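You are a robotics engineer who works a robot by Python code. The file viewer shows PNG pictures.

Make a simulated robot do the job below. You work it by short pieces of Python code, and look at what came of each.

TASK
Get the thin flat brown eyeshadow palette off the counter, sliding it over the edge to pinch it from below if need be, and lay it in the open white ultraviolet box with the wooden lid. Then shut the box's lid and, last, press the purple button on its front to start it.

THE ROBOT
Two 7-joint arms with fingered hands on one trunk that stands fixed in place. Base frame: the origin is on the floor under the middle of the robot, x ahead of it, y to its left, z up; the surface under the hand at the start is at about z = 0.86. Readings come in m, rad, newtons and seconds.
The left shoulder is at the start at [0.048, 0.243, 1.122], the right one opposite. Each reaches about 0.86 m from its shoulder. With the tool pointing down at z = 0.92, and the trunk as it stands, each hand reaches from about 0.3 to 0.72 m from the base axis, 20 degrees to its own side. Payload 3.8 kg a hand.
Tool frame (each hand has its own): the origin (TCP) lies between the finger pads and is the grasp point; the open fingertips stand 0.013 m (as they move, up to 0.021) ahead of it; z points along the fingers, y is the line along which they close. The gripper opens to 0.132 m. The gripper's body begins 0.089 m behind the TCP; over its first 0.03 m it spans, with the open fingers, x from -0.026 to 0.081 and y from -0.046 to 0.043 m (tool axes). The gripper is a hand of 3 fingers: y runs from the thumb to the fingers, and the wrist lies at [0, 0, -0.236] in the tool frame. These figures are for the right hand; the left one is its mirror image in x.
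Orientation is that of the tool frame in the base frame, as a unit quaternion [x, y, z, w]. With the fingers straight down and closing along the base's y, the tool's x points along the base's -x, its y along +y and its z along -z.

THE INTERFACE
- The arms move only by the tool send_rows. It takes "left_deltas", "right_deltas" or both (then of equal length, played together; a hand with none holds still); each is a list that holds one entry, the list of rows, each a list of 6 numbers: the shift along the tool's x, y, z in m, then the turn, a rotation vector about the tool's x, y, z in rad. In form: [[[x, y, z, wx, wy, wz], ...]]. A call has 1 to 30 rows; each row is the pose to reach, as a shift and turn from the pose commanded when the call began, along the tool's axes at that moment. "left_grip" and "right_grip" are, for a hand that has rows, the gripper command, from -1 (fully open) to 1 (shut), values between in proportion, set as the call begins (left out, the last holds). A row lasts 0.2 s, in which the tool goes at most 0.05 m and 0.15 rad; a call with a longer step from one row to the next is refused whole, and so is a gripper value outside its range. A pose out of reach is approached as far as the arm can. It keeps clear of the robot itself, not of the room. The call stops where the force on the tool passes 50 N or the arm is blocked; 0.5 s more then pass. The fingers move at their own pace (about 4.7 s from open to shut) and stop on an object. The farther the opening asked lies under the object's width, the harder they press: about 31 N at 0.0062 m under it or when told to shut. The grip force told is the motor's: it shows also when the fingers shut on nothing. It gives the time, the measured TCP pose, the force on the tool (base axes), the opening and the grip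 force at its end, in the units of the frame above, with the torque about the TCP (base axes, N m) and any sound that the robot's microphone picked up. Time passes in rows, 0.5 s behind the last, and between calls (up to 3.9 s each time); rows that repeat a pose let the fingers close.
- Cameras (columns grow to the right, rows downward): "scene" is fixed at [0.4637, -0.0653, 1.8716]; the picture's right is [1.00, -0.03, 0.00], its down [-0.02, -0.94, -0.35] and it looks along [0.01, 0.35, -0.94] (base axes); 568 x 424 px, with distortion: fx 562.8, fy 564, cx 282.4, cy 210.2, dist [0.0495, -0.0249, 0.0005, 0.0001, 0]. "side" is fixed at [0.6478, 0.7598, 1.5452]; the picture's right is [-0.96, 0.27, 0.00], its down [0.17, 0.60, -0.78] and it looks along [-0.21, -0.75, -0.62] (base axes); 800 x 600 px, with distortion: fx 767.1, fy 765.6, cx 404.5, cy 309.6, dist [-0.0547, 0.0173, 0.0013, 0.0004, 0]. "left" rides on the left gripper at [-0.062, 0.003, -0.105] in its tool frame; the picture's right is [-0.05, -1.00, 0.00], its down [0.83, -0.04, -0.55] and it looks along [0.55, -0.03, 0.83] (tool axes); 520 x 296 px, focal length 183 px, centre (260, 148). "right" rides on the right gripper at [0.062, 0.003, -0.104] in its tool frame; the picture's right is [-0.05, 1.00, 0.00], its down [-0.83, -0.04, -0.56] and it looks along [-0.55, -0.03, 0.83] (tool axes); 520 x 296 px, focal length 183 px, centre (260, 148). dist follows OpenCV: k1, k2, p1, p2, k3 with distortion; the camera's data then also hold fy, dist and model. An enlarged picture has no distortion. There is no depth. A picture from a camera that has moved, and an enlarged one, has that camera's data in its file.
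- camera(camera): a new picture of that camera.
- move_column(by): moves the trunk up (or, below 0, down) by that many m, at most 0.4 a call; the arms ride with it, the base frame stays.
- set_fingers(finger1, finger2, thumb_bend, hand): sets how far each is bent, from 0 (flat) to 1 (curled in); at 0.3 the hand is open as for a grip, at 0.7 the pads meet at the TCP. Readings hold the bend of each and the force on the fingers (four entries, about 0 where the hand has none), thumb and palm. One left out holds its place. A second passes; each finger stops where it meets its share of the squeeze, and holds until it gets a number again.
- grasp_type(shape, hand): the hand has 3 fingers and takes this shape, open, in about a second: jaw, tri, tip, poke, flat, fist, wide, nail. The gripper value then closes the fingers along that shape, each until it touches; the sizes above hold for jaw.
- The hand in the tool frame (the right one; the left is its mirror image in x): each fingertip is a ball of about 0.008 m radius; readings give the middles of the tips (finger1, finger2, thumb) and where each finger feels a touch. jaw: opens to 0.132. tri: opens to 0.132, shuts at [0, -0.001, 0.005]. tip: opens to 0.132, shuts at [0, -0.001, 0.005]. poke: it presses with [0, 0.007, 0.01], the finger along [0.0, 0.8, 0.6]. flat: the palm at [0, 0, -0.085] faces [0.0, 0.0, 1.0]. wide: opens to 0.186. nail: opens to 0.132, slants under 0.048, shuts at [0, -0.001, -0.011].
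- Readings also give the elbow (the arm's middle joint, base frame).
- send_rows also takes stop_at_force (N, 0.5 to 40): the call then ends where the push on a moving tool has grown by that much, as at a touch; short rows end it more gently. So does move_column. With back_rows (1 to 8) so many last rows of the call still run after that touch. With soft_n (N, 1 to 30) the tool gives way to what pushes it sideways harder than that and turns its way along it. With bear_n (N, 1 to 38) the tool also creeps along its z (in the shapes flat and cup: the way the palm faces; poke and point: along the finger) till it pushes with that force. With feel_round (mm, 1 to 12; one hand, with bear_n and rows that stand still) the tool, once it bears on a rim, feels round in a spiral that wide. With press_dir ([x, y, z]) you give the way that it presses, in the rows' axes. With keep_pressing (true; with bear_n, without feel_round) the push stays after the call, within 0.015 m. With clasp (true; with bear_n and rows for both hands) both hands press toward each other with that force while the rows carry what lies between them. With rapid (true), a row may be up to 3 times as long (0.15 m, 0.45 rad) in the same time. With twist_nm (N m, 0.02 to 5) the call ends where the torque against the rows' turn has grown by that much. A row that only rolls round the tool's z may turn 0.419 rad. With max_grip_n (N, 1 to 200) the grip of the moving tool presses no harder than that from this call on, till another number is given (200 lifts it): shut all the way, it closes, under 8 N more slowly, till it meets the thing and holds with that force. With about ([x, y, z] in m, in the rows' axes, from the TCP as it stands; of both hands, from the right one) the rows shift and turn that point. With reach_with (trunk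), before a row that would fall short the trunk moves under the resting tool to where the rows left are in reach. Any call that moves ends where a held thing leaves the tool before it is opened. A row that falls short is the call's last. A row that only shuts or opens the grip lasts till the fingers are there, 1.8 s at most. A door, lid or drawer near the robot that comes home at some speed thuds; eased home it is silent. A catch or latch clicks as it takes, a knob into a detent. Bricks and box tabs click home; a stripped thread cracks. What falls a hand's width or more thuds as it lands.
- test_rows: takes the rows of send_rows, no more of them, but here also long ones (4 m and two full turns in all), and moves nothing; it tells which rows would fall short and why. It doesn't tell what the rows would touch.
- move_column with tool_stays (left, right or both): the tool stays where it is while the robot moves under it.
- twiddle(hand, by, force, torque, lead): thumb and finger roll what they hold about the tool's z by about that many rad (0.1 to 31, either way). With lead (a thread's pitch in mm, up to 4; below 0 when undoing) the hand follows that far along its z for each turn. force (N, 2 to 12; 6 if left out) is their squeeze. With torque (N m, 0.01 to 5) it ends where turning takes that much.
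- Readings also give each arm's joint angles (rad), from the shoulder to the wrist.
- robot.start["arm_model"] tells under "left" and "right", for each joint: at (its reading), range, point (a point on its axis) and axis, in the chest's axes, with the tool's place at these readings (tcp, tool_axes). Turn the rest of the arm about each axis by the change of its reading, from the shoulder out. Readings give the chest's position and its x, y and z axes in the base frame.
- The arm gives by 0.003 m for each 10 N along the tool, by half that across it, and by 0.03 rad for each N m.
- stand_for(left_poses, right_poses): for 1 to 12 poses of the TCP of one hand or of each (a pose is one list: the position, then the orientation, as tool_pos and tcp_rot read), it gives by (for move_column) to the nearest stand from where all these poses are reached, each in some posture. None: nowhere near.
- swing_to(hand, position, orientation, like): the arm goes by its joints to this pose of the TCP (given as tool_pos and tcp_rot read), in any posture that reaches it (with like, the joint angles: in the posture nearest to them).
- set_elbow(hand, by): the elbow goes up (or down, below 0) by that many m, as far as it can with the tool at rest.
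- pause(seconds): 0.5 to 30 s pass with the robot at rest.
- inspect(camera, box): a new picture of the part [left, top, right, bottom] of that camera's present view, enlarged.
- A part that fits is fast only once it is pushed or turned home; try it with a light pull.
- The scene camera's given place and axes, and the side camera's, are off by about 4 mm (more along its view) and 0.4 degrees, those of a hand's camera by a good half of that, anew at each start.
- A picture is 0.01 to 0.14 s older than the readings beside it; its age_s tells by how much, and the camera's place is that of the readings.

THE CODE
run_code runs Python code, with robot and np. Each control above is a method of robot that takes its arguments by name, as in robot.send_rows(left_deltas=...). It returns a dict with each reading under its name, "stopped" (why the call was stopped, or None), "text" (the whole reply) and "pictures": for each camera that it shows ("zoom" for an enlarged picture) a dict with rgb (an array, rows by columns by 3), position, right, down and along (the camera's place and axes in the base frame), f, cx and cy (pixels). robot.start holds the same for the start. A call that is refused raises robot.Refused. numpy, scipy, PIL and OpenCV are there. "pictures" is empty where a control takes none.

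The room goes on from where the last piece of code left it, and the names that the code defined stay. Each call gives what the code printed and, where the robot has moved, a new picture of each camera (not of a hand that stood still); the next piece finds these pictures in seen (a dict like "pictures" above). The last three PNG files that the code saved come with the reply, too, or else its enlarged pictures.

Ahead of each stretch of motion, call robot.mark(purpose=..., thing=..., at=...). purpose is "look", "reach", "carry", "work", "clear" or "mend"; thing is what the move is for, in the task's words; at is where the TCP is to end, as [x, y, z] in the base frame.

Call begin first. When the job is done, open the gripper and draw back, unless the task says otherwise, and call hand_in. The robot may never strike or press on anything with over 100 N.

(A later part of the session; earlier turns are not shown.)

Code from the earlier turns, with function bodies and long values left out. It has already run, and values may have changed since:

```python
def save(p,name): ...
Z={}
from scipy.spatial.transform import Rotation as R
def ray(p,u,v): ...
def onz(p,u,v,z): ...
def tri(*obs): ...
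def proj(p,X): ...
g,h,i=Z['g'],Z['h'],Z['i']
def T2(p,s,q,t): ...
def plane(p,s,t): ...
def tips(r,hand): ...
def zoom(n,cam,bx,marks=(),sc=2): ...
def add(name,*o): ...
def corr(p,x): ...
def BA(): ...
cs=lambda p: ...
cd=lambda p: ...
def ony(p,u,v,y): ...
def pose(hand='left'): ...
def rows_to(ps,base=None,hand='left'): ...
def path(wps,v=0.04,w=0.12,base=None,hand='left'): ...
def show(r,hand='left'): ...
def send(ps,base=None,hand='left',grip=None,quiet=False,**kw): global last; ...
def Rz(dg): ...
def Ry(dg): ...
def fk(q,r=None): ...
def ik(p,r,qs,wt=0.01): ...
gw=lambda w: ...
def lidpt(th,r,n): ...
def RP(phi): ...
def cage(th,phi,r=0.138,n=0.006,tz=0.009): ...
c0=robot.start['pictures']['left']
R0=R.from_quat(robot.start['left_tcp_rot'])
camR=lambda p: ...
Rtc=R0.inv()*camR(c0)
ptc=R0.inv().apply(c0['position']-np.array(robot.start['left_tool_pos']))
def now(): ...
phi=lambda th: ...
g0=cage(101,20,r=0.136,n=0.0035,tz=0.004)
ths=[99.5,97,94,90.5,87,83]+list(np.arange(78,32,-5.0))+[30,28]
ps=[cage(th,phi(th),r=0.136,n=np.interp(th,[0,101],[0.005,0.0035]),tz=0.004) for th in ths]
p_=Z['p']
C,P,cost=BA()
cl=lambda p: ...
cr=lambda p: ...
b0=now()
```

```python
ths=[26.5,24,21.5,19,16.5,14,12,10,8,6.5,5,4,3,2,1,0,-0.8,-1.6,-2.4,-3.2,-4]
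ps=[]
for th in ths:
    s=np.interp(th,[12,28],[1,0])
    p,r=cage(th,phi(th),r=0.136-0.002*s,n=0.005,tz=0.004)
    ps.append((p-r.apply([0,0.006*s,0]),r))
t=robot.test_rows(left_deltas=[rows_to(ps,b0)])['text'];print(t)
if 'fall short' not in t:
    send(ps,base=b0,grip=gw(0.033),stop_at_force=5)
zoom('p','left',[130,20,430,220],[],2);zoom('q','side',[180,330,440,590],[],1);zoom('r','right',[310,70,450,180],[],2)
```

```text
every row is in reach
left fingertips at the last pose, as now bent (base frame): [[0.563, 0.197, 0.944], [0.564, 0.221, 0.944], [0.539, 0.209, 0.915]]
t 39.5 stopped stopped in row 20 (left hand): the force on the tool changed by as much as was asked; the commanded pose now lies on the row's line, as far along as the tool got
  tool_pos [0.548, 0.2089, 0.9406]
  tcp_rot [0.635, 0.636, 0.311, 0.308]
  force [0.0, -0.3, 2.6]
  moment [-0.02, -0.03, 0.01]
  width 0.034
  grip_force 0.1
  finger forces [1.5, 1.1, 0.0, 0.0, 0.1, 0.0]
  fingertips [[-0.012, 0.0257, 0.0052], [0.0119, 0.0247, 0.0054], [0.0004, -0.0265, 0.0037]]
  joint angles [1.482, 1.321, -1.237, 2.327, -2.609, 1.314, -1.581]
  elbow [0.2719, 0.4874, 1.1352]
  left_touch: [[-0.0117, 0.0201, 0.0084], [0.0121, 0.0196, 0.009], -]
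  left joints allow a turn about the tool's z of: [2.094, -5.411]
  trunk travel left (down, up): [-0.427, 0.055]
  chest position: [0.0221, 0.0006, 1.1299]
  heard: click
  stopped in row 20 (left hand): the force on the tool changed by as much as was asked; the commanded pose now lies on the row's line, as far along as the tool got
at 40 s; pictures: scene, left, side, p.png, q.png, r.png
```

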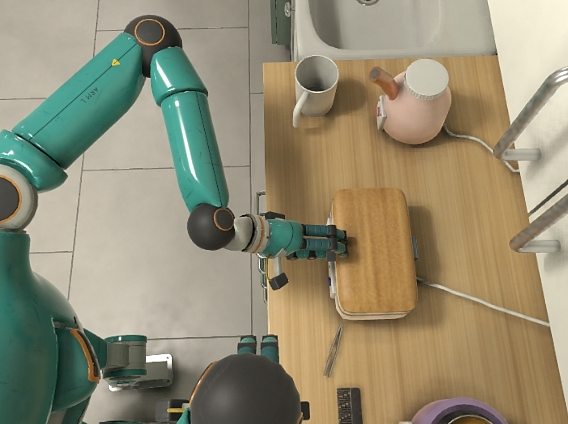

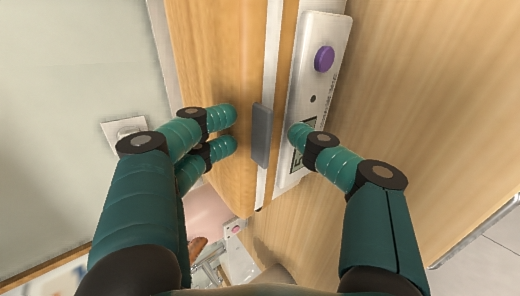

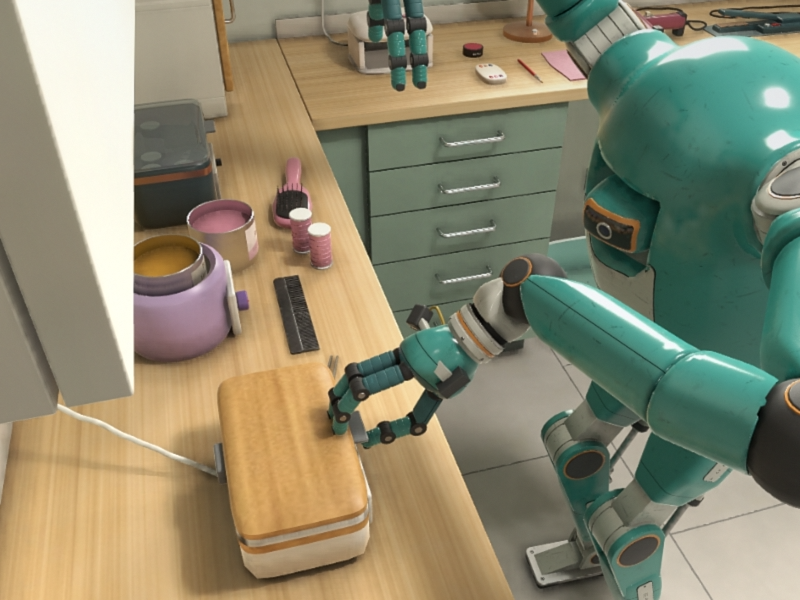

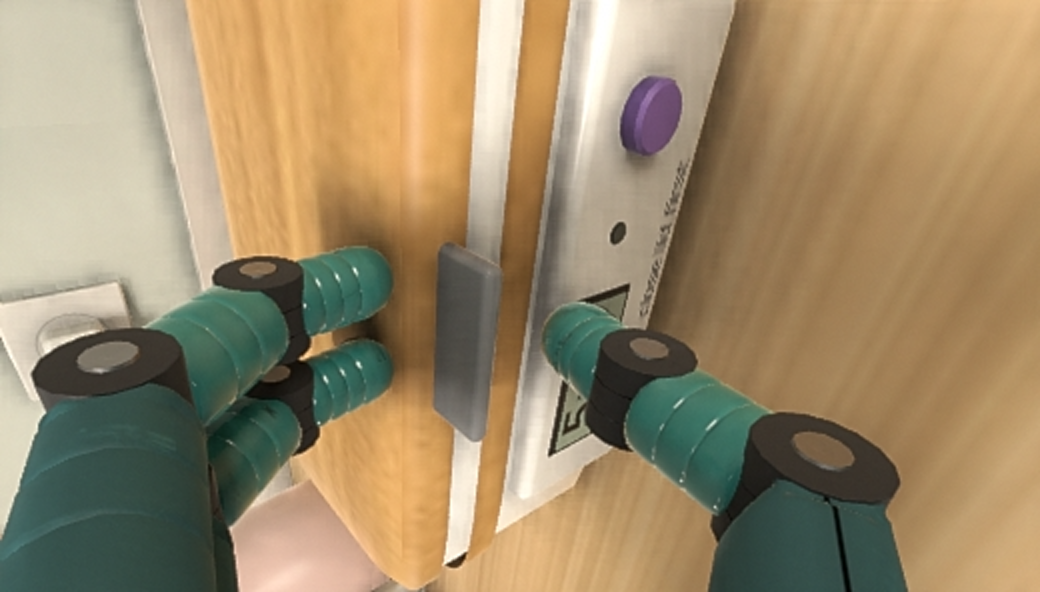

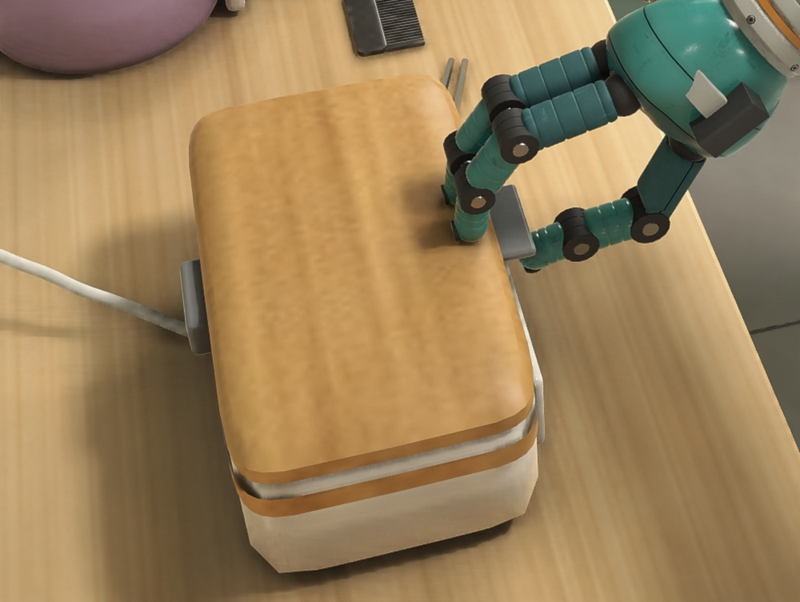

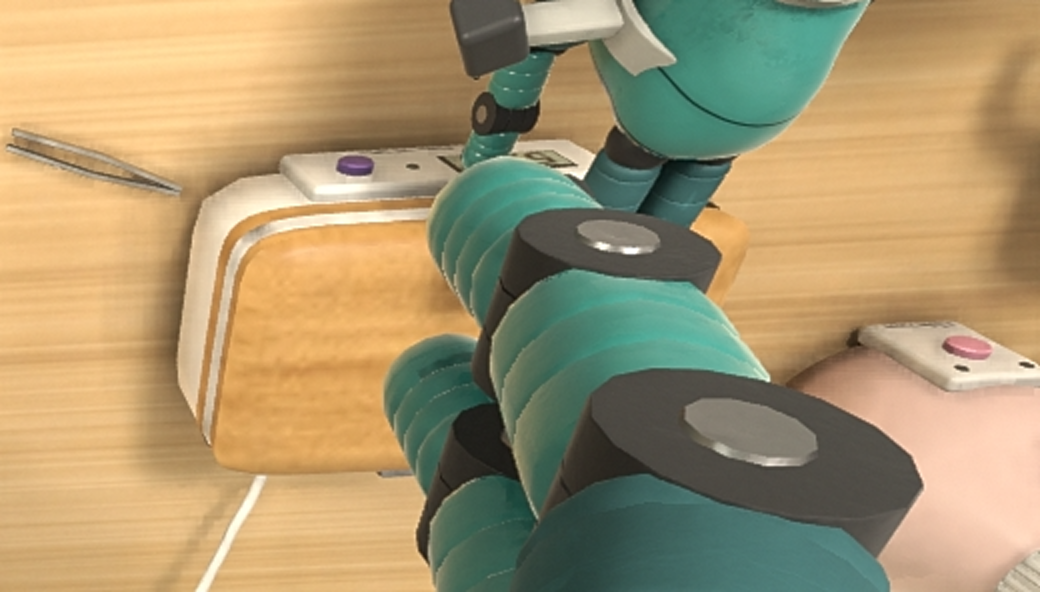

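```python
p_=Z['p']
add('button',('left',p_,657/2,116/2));add('led',('left',p_,618/2,233/2))
C,P,cost=BA();print(cost,P['button'],P['led'])
b0=now()
robot.mark(purpose='reach',thing='the purple button',at=[0.52,0.1655,0.898])
wps=[(b0[0]+[-0.014,0,0.008],RP(51)),((0.495,0.172,0.945),RP(42))]
send(path(wps,v=0.015,w=0.06,base=b0),base=b0)
last=robot.grasp_type(shape='poke',hand='left');show(last)
zoom('p','left',[130,20,430,220],tips(last,'left'),2);zoom('q','side',[280,270,520,520],tips(last,'left'),1)
```

```text
20.815093507732673 [0.5442 0.1653 0.8958] [0.5484 0.1927 0.8949]
t 41.3 stopped None
  tool_pos [0.494, 0.1721, 0.9468]
  tcp_rot [0.66, 0.66, 0.255, 0.254]
  force [-0.6, 0.4, -0.1]
  moment [-0.01, -0.05, 0.03]
  width 0.0326
  grip_force 0.0
  finger forces [0.1, 0.0, 0.1, 0.0, 0.0, 0.0]
  fingertips [[-0.0119, 0.0237, 0.0051], [0.0127, 0.0231, 0.0051], [0.0004, -0.0265, 0.0037]]
  joint angles [1.578, 1.246, -1.192, 2.419, -2.339, 1.496, -1.55]
  elbow [0.2938, 0.472, 1.1432]
  left joints allow a turn about the tool's z of: [1.571, -5.236]
  trunk travel left (down, up): [-0.427, 0.055]
  chest position: [0.0224, 0.0005, 1.1299]
t 42.9 stopped None
  tool_pos [0.4942, 0.1726, 0.9466]
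  tcp_rot [0.659, 0.66, 0.254, 0.255]
  force [-0.6, 0.0, 0.2]
  moment [0.01, 0.0, 0.01]
  width 0.0
  grip_force 0.0
  finger forces [0.0, 0.0, 0.0, 0.0, 0.0, 0.0]
  fingertips [[-0.0117, 0.0158, -0.0192], [0.0121, 0.0163, -0.0187], [0.0003, 0.0248, -0.015]]
  joint angles [1.578, 1.248, -1.192, 2.419, -2.339, 1.494, -1.552]
  elbow [0.292, 0.4669, 1.1422]
  trunk travel left (down, up): [-0.427, 0.055]
  chest position: [0.0223, 0.0006, 1.1299]
at 43 s; pictures: scene, left, side, p.png, q.png
```

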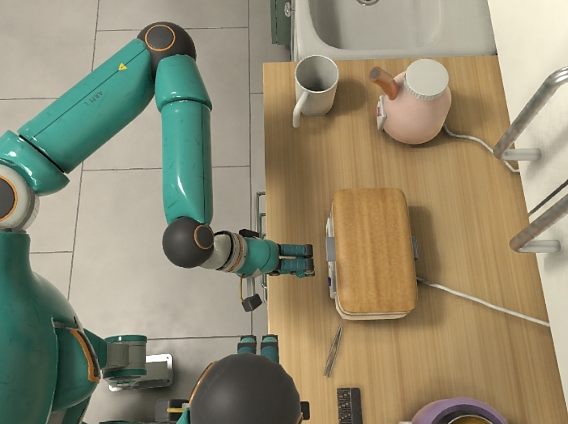

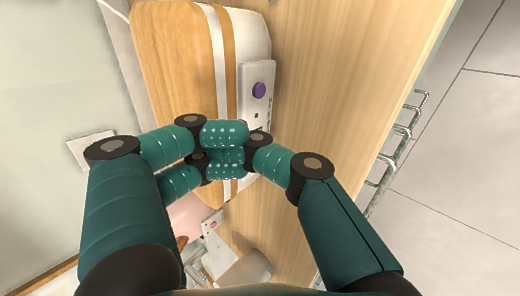

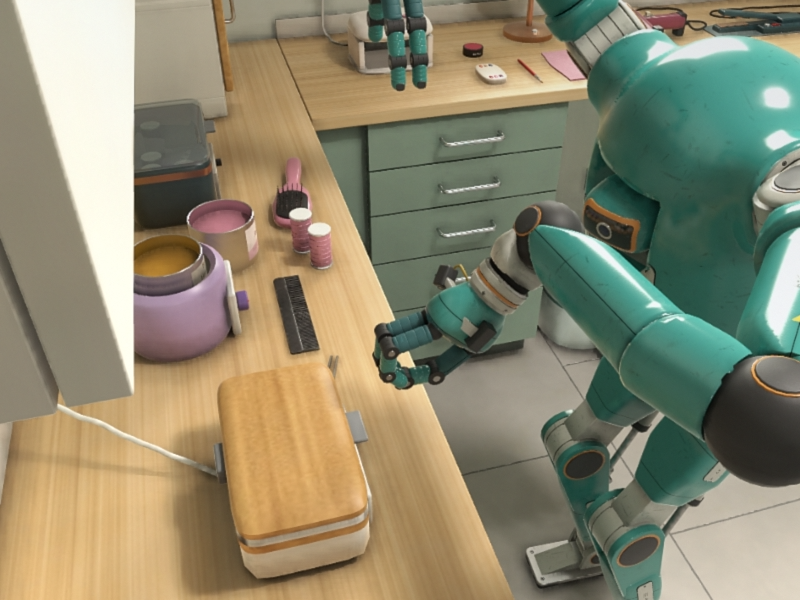

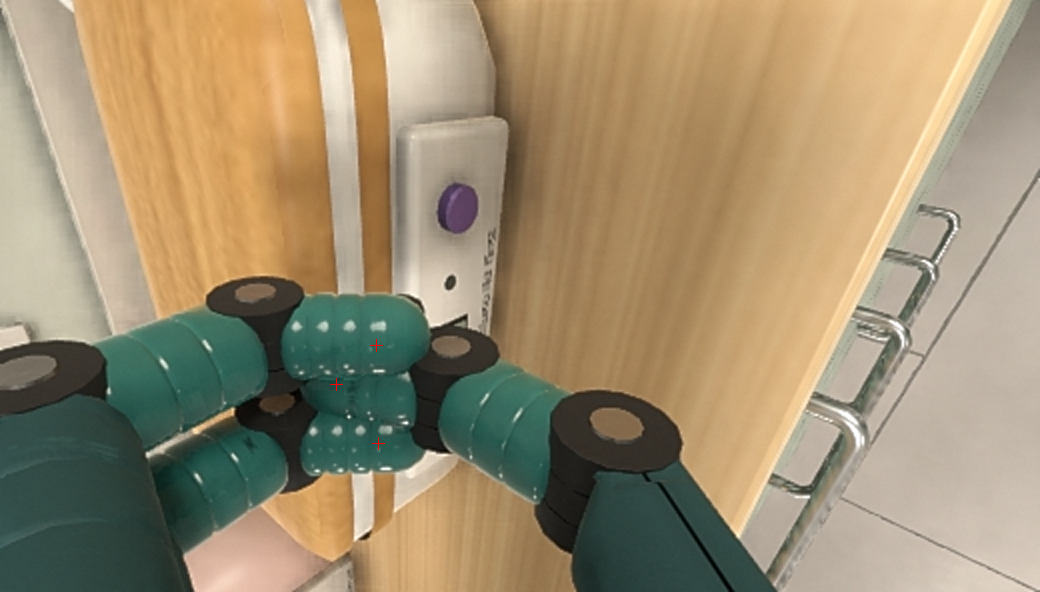

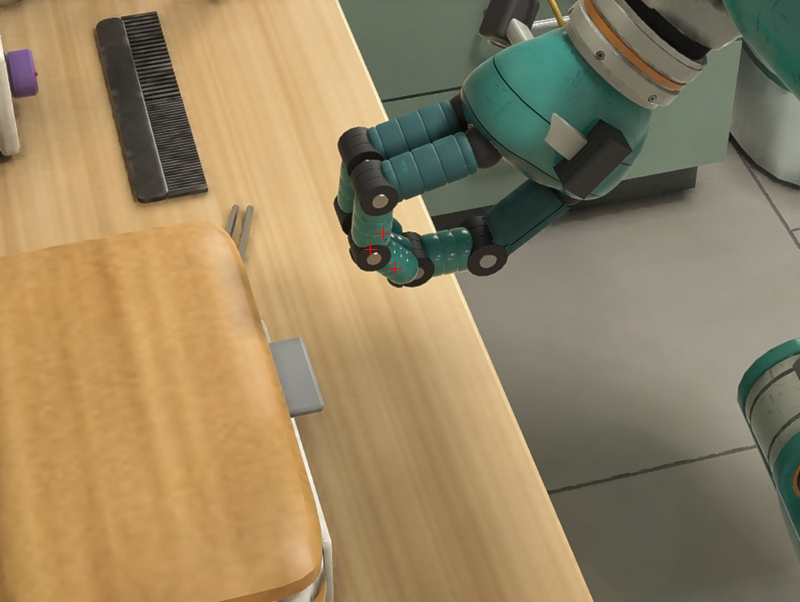

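```python
print(last['text'])
print(robot.test_rows(left_deltas=[[[0,0,0,0,0,0]]])['text'])
zoom('o','scene',[250,220,340,300],tips(last,'left'),2);zoom('q','side',[360,300,470,400],tips(last,'left'),1);zoom('r','right',[330,30,430,110],tips(last,'left'),2)
```

```text
t: 42.9
left_tool_pos: [0.4942, 0.1726, 0.9466]
left_tcp_rot: [0.659, 0.66, 0.254, 0.255]
left_force: [-0.6, 0.0, 0.2]
left_moment: [0.01, 0.0, 0.01]
left_width: 0.0
left_grip_force: 0.0
left_shape: poke
left_bend: [0.73, 0.73, 1.0]
left_finger forces: [0.0, 0.0, 0.0, 0.0, 0.0, 0.0]
left_fingertips: [[-0.0117, 0.0158, -0.0192], [0.0121, 0.0163, -0.0187], [0.0003, 0.0248, -0.015]]
left_joint angles: [1.578, 1.248, -1.192, 2.419, -2.339, 1.494, -1.552]
left_elbow: [0.292, 0.4669, 1.1422]
right_tool_pos: [0.436, -0.0565, 1.2405]
right_tcp_rot: [0.002, 1.0, 0.0, -0.001]
right_force: [-0.1, -0.5, -0.4]
right_moment: [-0.02, -0.01, 0.02]
right_width: 0.1316
right_grip_force: 0.0
right_shape: jaw
right_bend: [0.3, 0.3, 0.3]
right_finger forces: [0.0, 0.0, 0.1, 0.0, 0.0, 0.0]
right_fingertips: [[0.012, 0.0742, 0.0044], [-0.0111, 0.0734, 0.0059], [-0.0002, -0.0749, 0.0034]]
right_joint angles: [2.754, 0.853, -1.738, 1.337, -0.745, 1.766, 2.594]
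right_elbow: [0.2684, -0.2924, 1.3946]
trunk travel left (down, up): [-0.427, 0.055]
chest position: [0.0223, 0.0006, 1.1299]
chest axes: [[0.9414, 0.0, -0.3372], [0.0, 1.0, 0.0], [0.3372, 0.0, 0.9414]]
every row is in reach
left fingertips at the last pose, as now bent (base frame): [[0.493, 0.16, 0.97], [0.493, 0.184, 0.97], [0.502, 0.172, 0.973]]
at 43 s; pictures: scene, side, o.png, q.png, r.png
```

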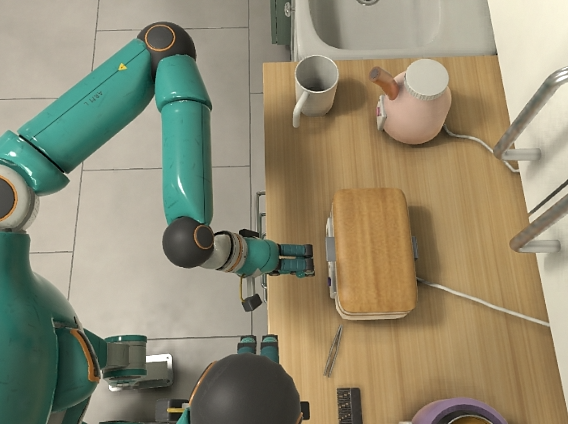

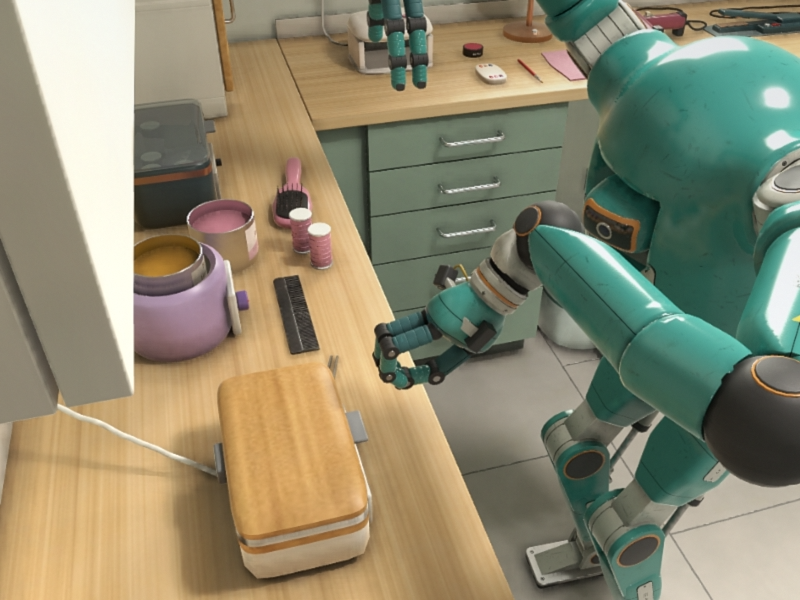

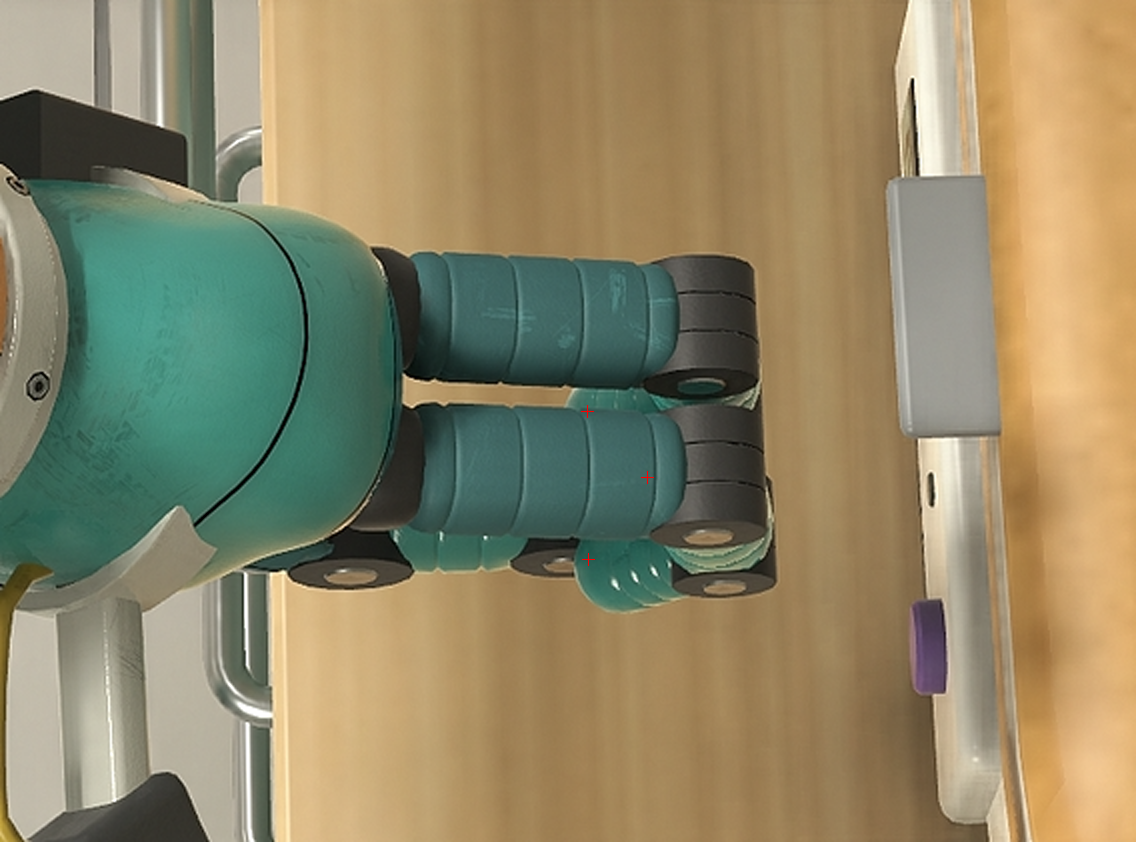

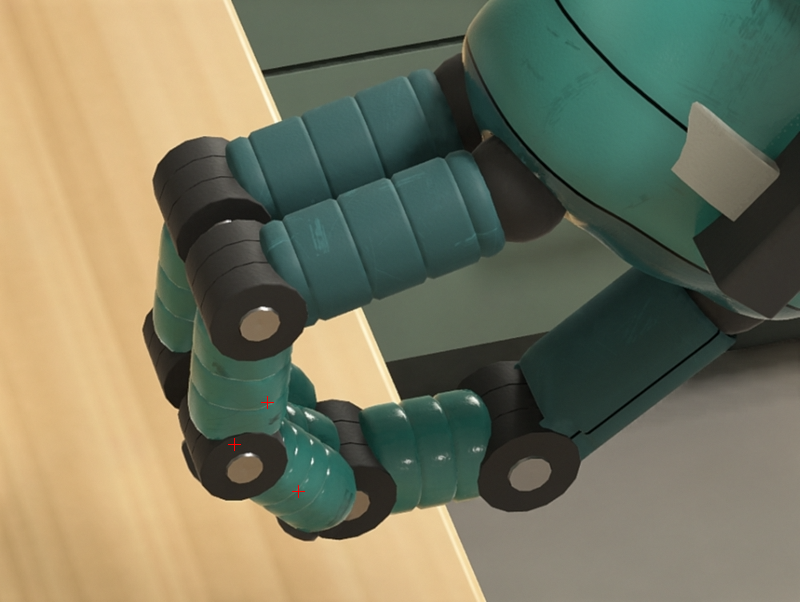

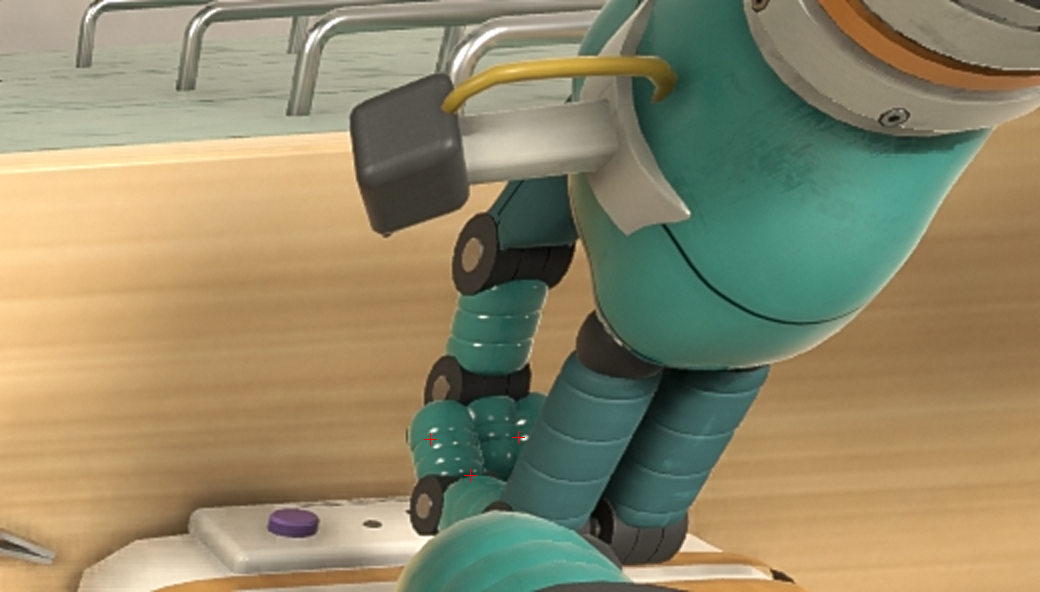

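```python
BT=np.array([0.5442,0.1654,0.8953]);Rb=RP(51)
last=robot.grasp_type(shape='jaw',hand='left');show(last)
th_=np.array([0.0003,-0.0745,0.0037])
def thumb_at(x,r=Rb): return (np.array(x,float)-r.apply(th_),r)
b0=now()
wp=thumb_at(BT-[0.008+0.010,0,0])
t=robot.test_rows(left_deltas=[rows_to([wp,thumb_at(BT)],b0)])['text'];print(t)
if 'fall short' not in t and last['left_width']>0.12:
    robot.mark(purpose='reach',thing='the purple button',at=wp[0].tolist())
    send(path([wp],v=0.015,w=0.05,base=b0),base=b0,max_grip_n=200)
zoom('p','left',[280,40,520,240],[],2);zoom('q','side',[300,340,460,480],[],1);zoom('r','right',[320,60,400,120],[],2)
```

```text
t 43.8 stopped None
  tool_pos [0.4942, 0.1725, 0.9466]
  tcp_rot [0.659, 0.66, 0.254, 0.255]
  force [-0.1, 0.0, 0.7]
  moment [0.0, 0.01, 0.01]
  width 0.1318
  grip_force 0.1
  finger forces [0.0, 0.1, 0.0, 0.0, 0.0, 0.0]
  fingertips [[-0.0117, 0.0746, 0.0065], [0.012, 0.0733, 0.0059], [-0.0003, -0.0743, 0.0048]]
  joint angles [1.578, 1.246, -1.192, 2.419, -2.339, 1.494, -1.552]
  elbow [0.2963, 0.4693, 1.1443]
  trunk travel left (down, up): [-0.427, 0.055]
  chest position: [0.0223, 0.0006, 1.1299]
every row is in reach
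left fingertips at the last pose, as now bent (base frame): [[0.64, 0.152, 1.009], [0.639, 0.176, 1.008], [0.545, 0.165, 0.894]]
t 45.9 stopped None
  tool_pos [0.5698, 0.1644, 0.9546]
  tcp_rot [0.641, 0.638, 0.303, 0.301]
  force [-0.2, 1.0, 0.7]
  moment [0.03, 0.0, 0.0]
  width 0.1312
  grip_force 0.1
  finger forces [0.0, 0.1, 0.1, 0.0, 0.0, 0.1]
  fingertips [[-0.0119, 0.0739, 0.0062], [0.0123, 0.0747, 0.0053], [0.0001, -0.0745, 0.004]]
  joint angles [1.567, 1.168, -1.218, 2.218, -2.524, 1.393, -1.625]
  elbow [0.3096, 0.4523, 1.129]
  left joints allow a turn about the tool's z of: [2.269, -5.236]
  trunk travel left (down, up): [-0.427, 0.055]
  chest position: [0.0223, 0.0006, 1.1299]
at 46 s; pictures: scene, left, side, p.png, q.png, r.png
```

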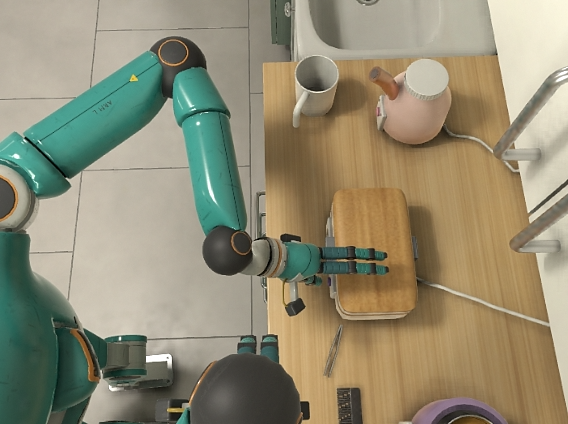

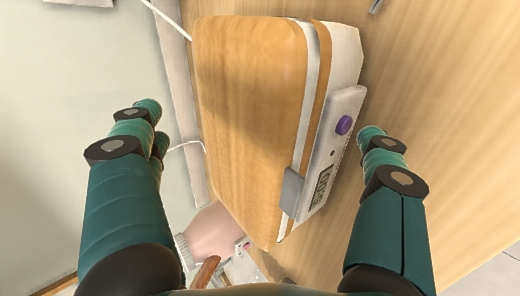

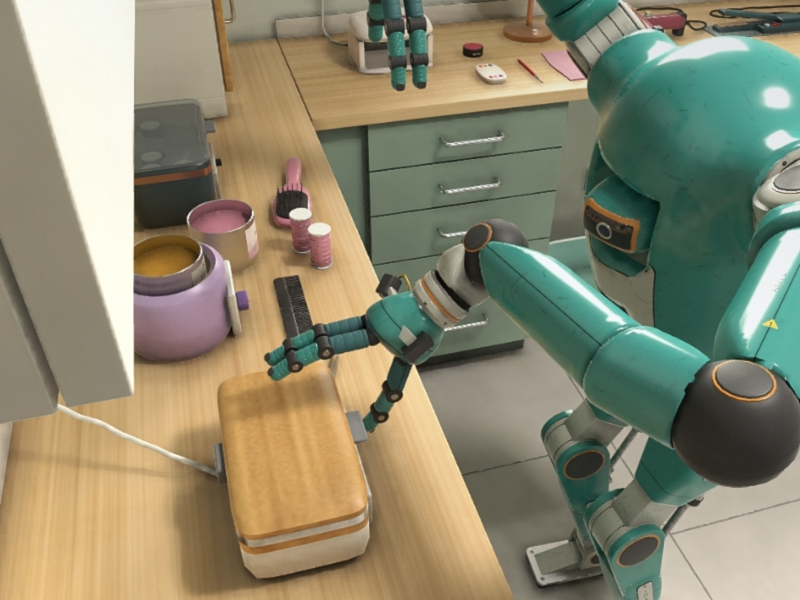

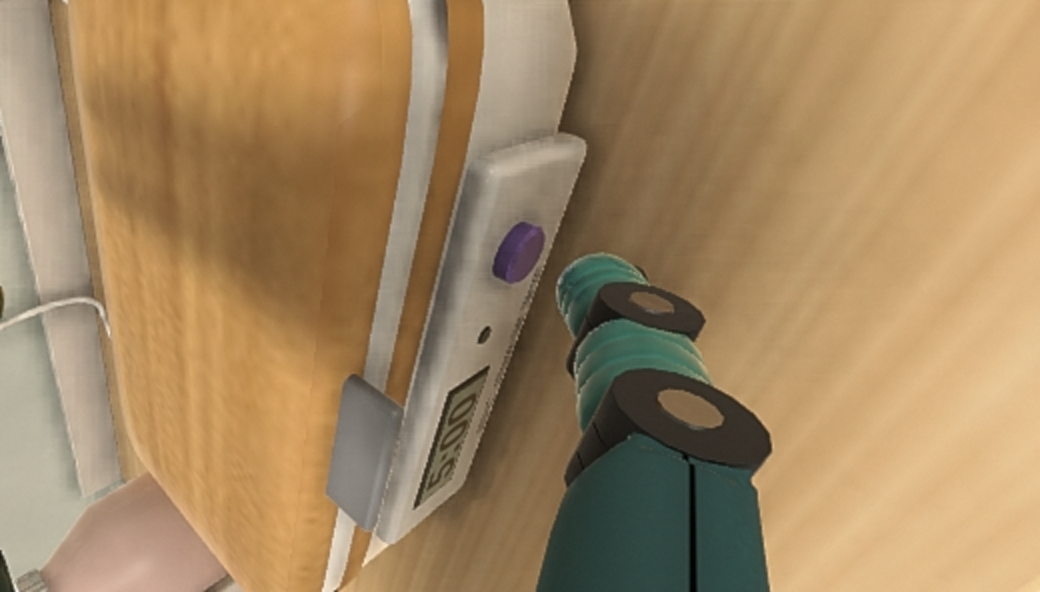

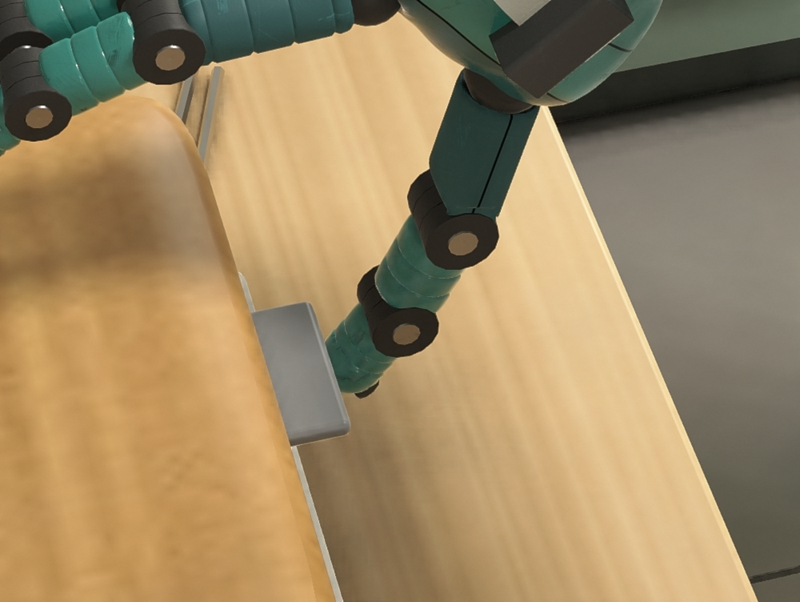

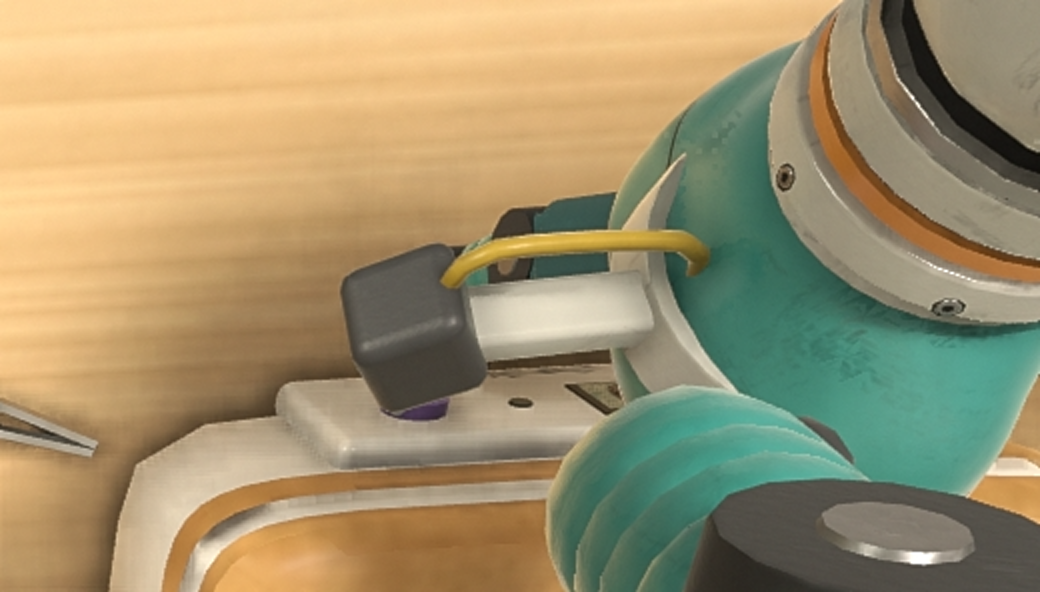

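```python
b0=now();T=b0[0]+b0[1].apply(th_);print(T)
pp=cl(Z['p']);print(proj(pp,T)*2,proj(pp,[BT[0],T[1],T[2]])*2,proj(pp,BT)*2)
robot.mark(purpose='work',thing='the purple button',at=thumb_at(BT-[0.005,0,0])[0].tolist())
dx=[-0.007,-0.004,-0.002,-0.0005,0.001,0.002,0.003,0.004,0.005,0.006,0.007,0.008]
ps=[thumb_at(BT+[x-0.008,0,0]) for x in dx]
ps+=[thumb_at(BT+[dx[-1]-0.008-x,0,0]) for x in (0.006,0.014,0.022)]
send(ps,base=b0,stop_at_force=5,back_rows=3)
zoom('p','left',[280,40,520,240],[],2)
```

```text
[0.5266 0.1654 0.893 ]
[600.236  285.2302] [530.3457 256.4438] [525.8084 258.6595]
t 49.7 stopped None
  tool_pos [0.5659, 0.1655, 0.9565]
  tcp_rot [0.639, 0.637, 0.304, 0.307]
  force [-0.6, -0.8, -0.6]
  moment [-0.04, -0.01, 0.02]
  width 0.1313
  grip_force 0.0
  finger forces [0.0, 0.1, 0.1, 0.1, 0.0, 0.0]
  fingertips [[-0.0119, 0.0739, 0.0062], [0.0123, 0.0747, 0.0053], [0.0001, -0.0745, 0.004]]
  joint angles [1.56, 1.178, -1.21, 2.241, -2.532, 1.4, -1.611]
  elbow [0.3084, 0.4509, 1.1312]
  left joints allow a turn about the tool's z of: [2.269, -5.236]
  trunk travel left (down, up): [-0.427, 0.055]
  chest position: [0.0224, 0.0006, 1.1299]
  heard: click
at 50 s; pictures: scene, left, side, p.png
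```

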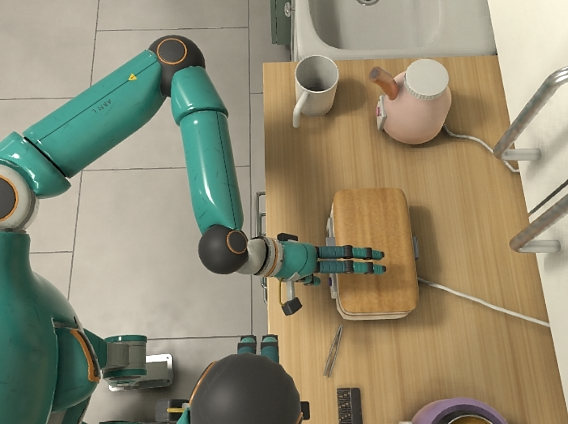

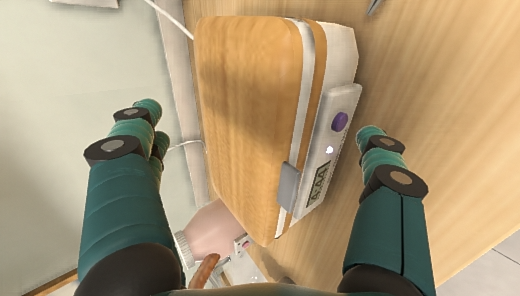

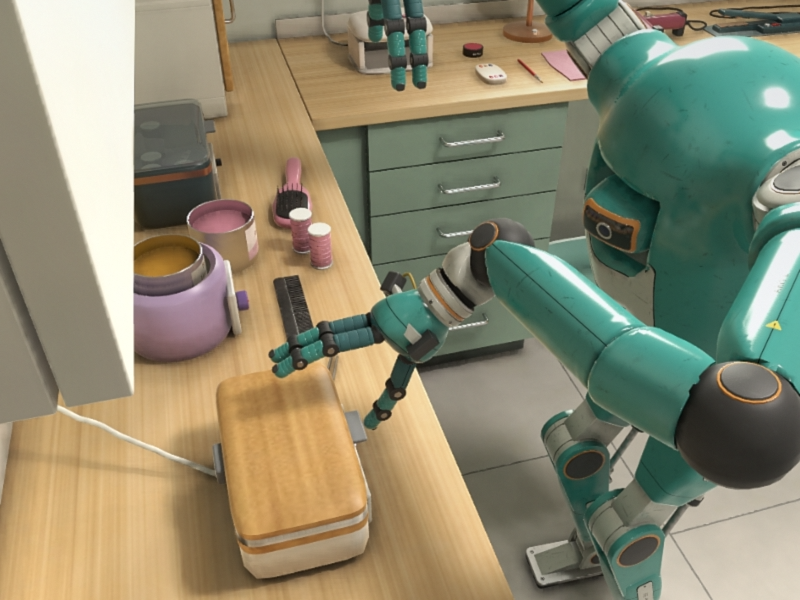

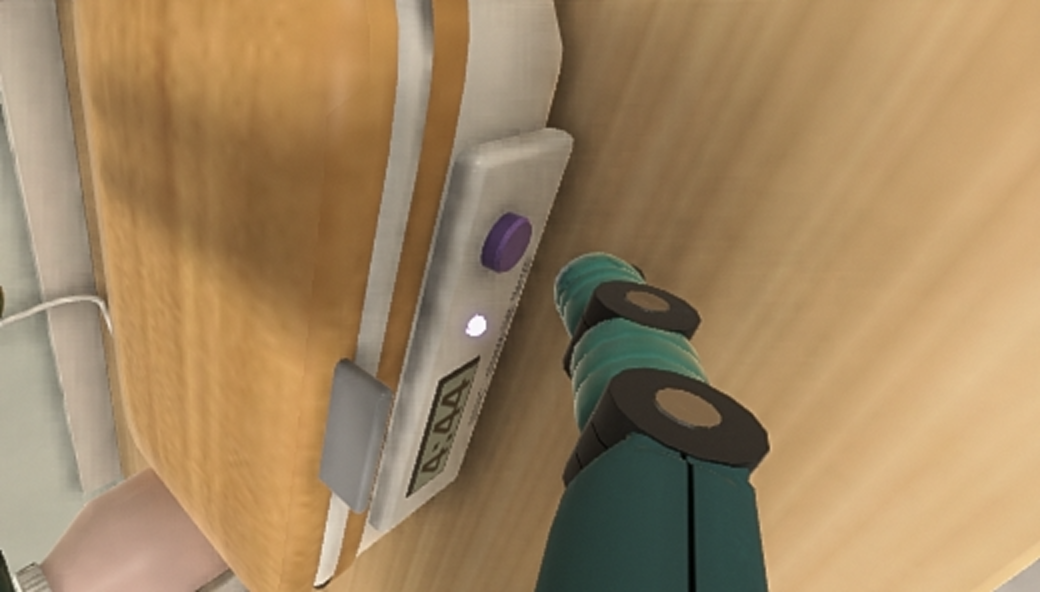

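```python
b0=now();end=(np.array([0.47,0.22,1.07]),RP(35))
ps=path([(b0[0]+[-0.03,0.003,0.025],RP(47)),end],v=0.03,w=0.08,base=b0)
t=robot.test_rows(left_deltas=[rows_to(ps,b0)])['text'];print(t)
if 'fall short' not in t:
    robot.mark(purpose='clear',thing='ultraviolet box',at=end[0].tolist())
    send(ps,base=b0)
u=proj(robot.camera(camera='left')['pictures']['left'],[0.55,0.2,0.91])
zoom('p','left',[int(u[0]-80),max(0,int(u[1]-70)),int(u[0]+80),int(u[1]+70)],[],2);zoom('q','side',[180,330,440,590],[],1)
```

```text
every row is in reach
left fingertips at the last pose, as now bent (base frame): [[0.532, 0.207, 1.107], [0.531, 0.231, 1.108], [0.409, 0.218, 1.023]]
t 51.7 stopped None
  tool_pos [0.4664, 0.2171, 1.0683]
  tcp_rot [0.674, 0.674, 0.212, 0.214]
  force [0.8, -0.1, -0.4]
  moment [-0.02, 0.0, 0.0]
  width 0.1313
  grip_force 0.0
  finger forces [0.0, 0.1, 0.0, 0.1, 0.1, 0.1]
  fingertips [[-0.0119, 0.0739, 0.0062], [0.0123, 0.0747, 0.0053], [0.0001, -0.0745, 0.004]]
  joint angles [1.798, 1.492, -0.963, 2.365, -1.742, 1.527, -1.815]
  elbow [0.239, 0.4991, 1.2196]
  left joints allow a turn about the tool's z of: [1.222, -4.887]
  trunk travel left (down, up): [-0.427, 0.055]
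  chest position: [0.0215, -0.0004, 1.1305]
at 52 s; pictures: scene, left, side, p.png, q.png
```

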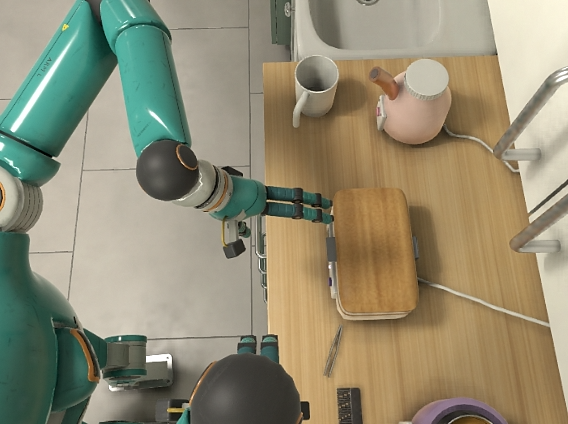

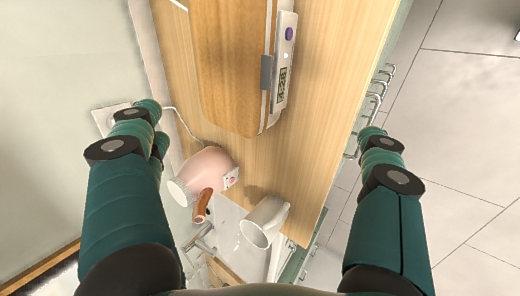

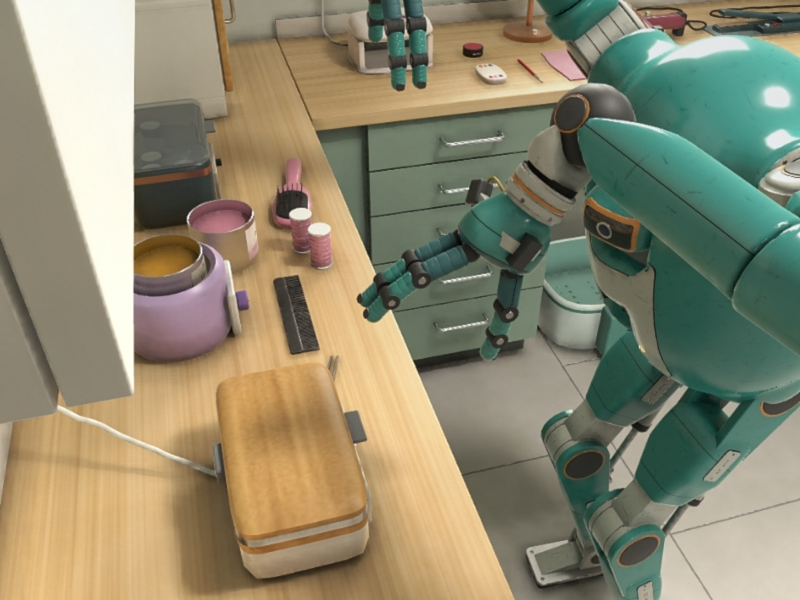

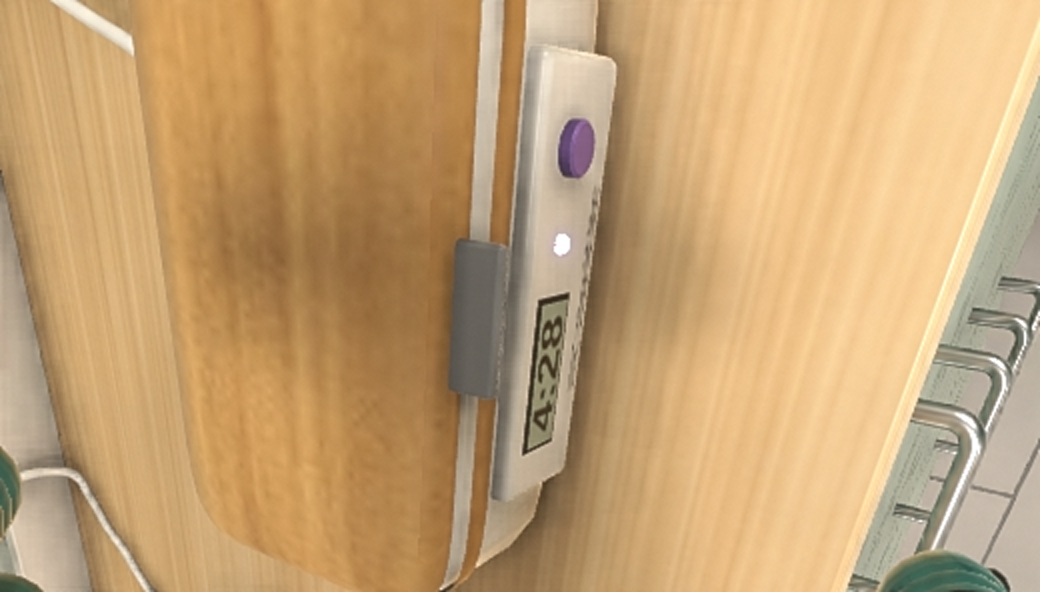

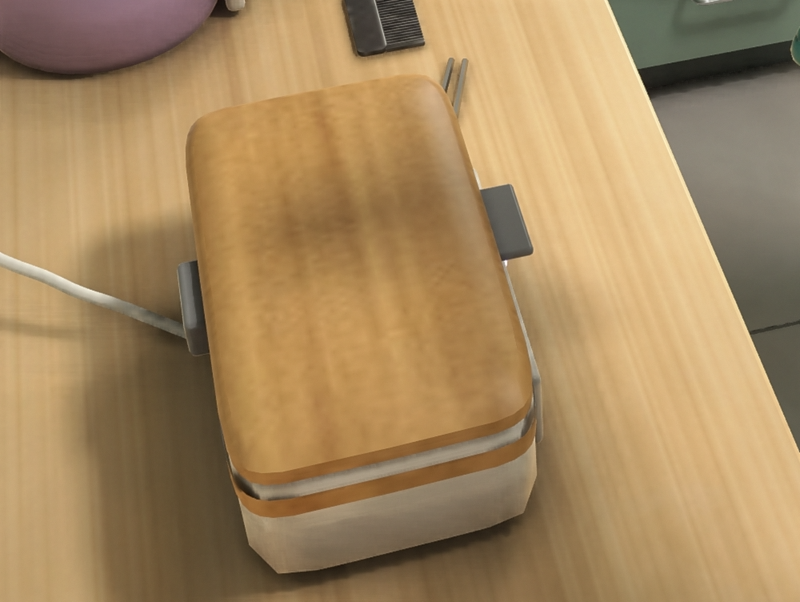

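Request:
hand_in()

```text
Handed in.
```

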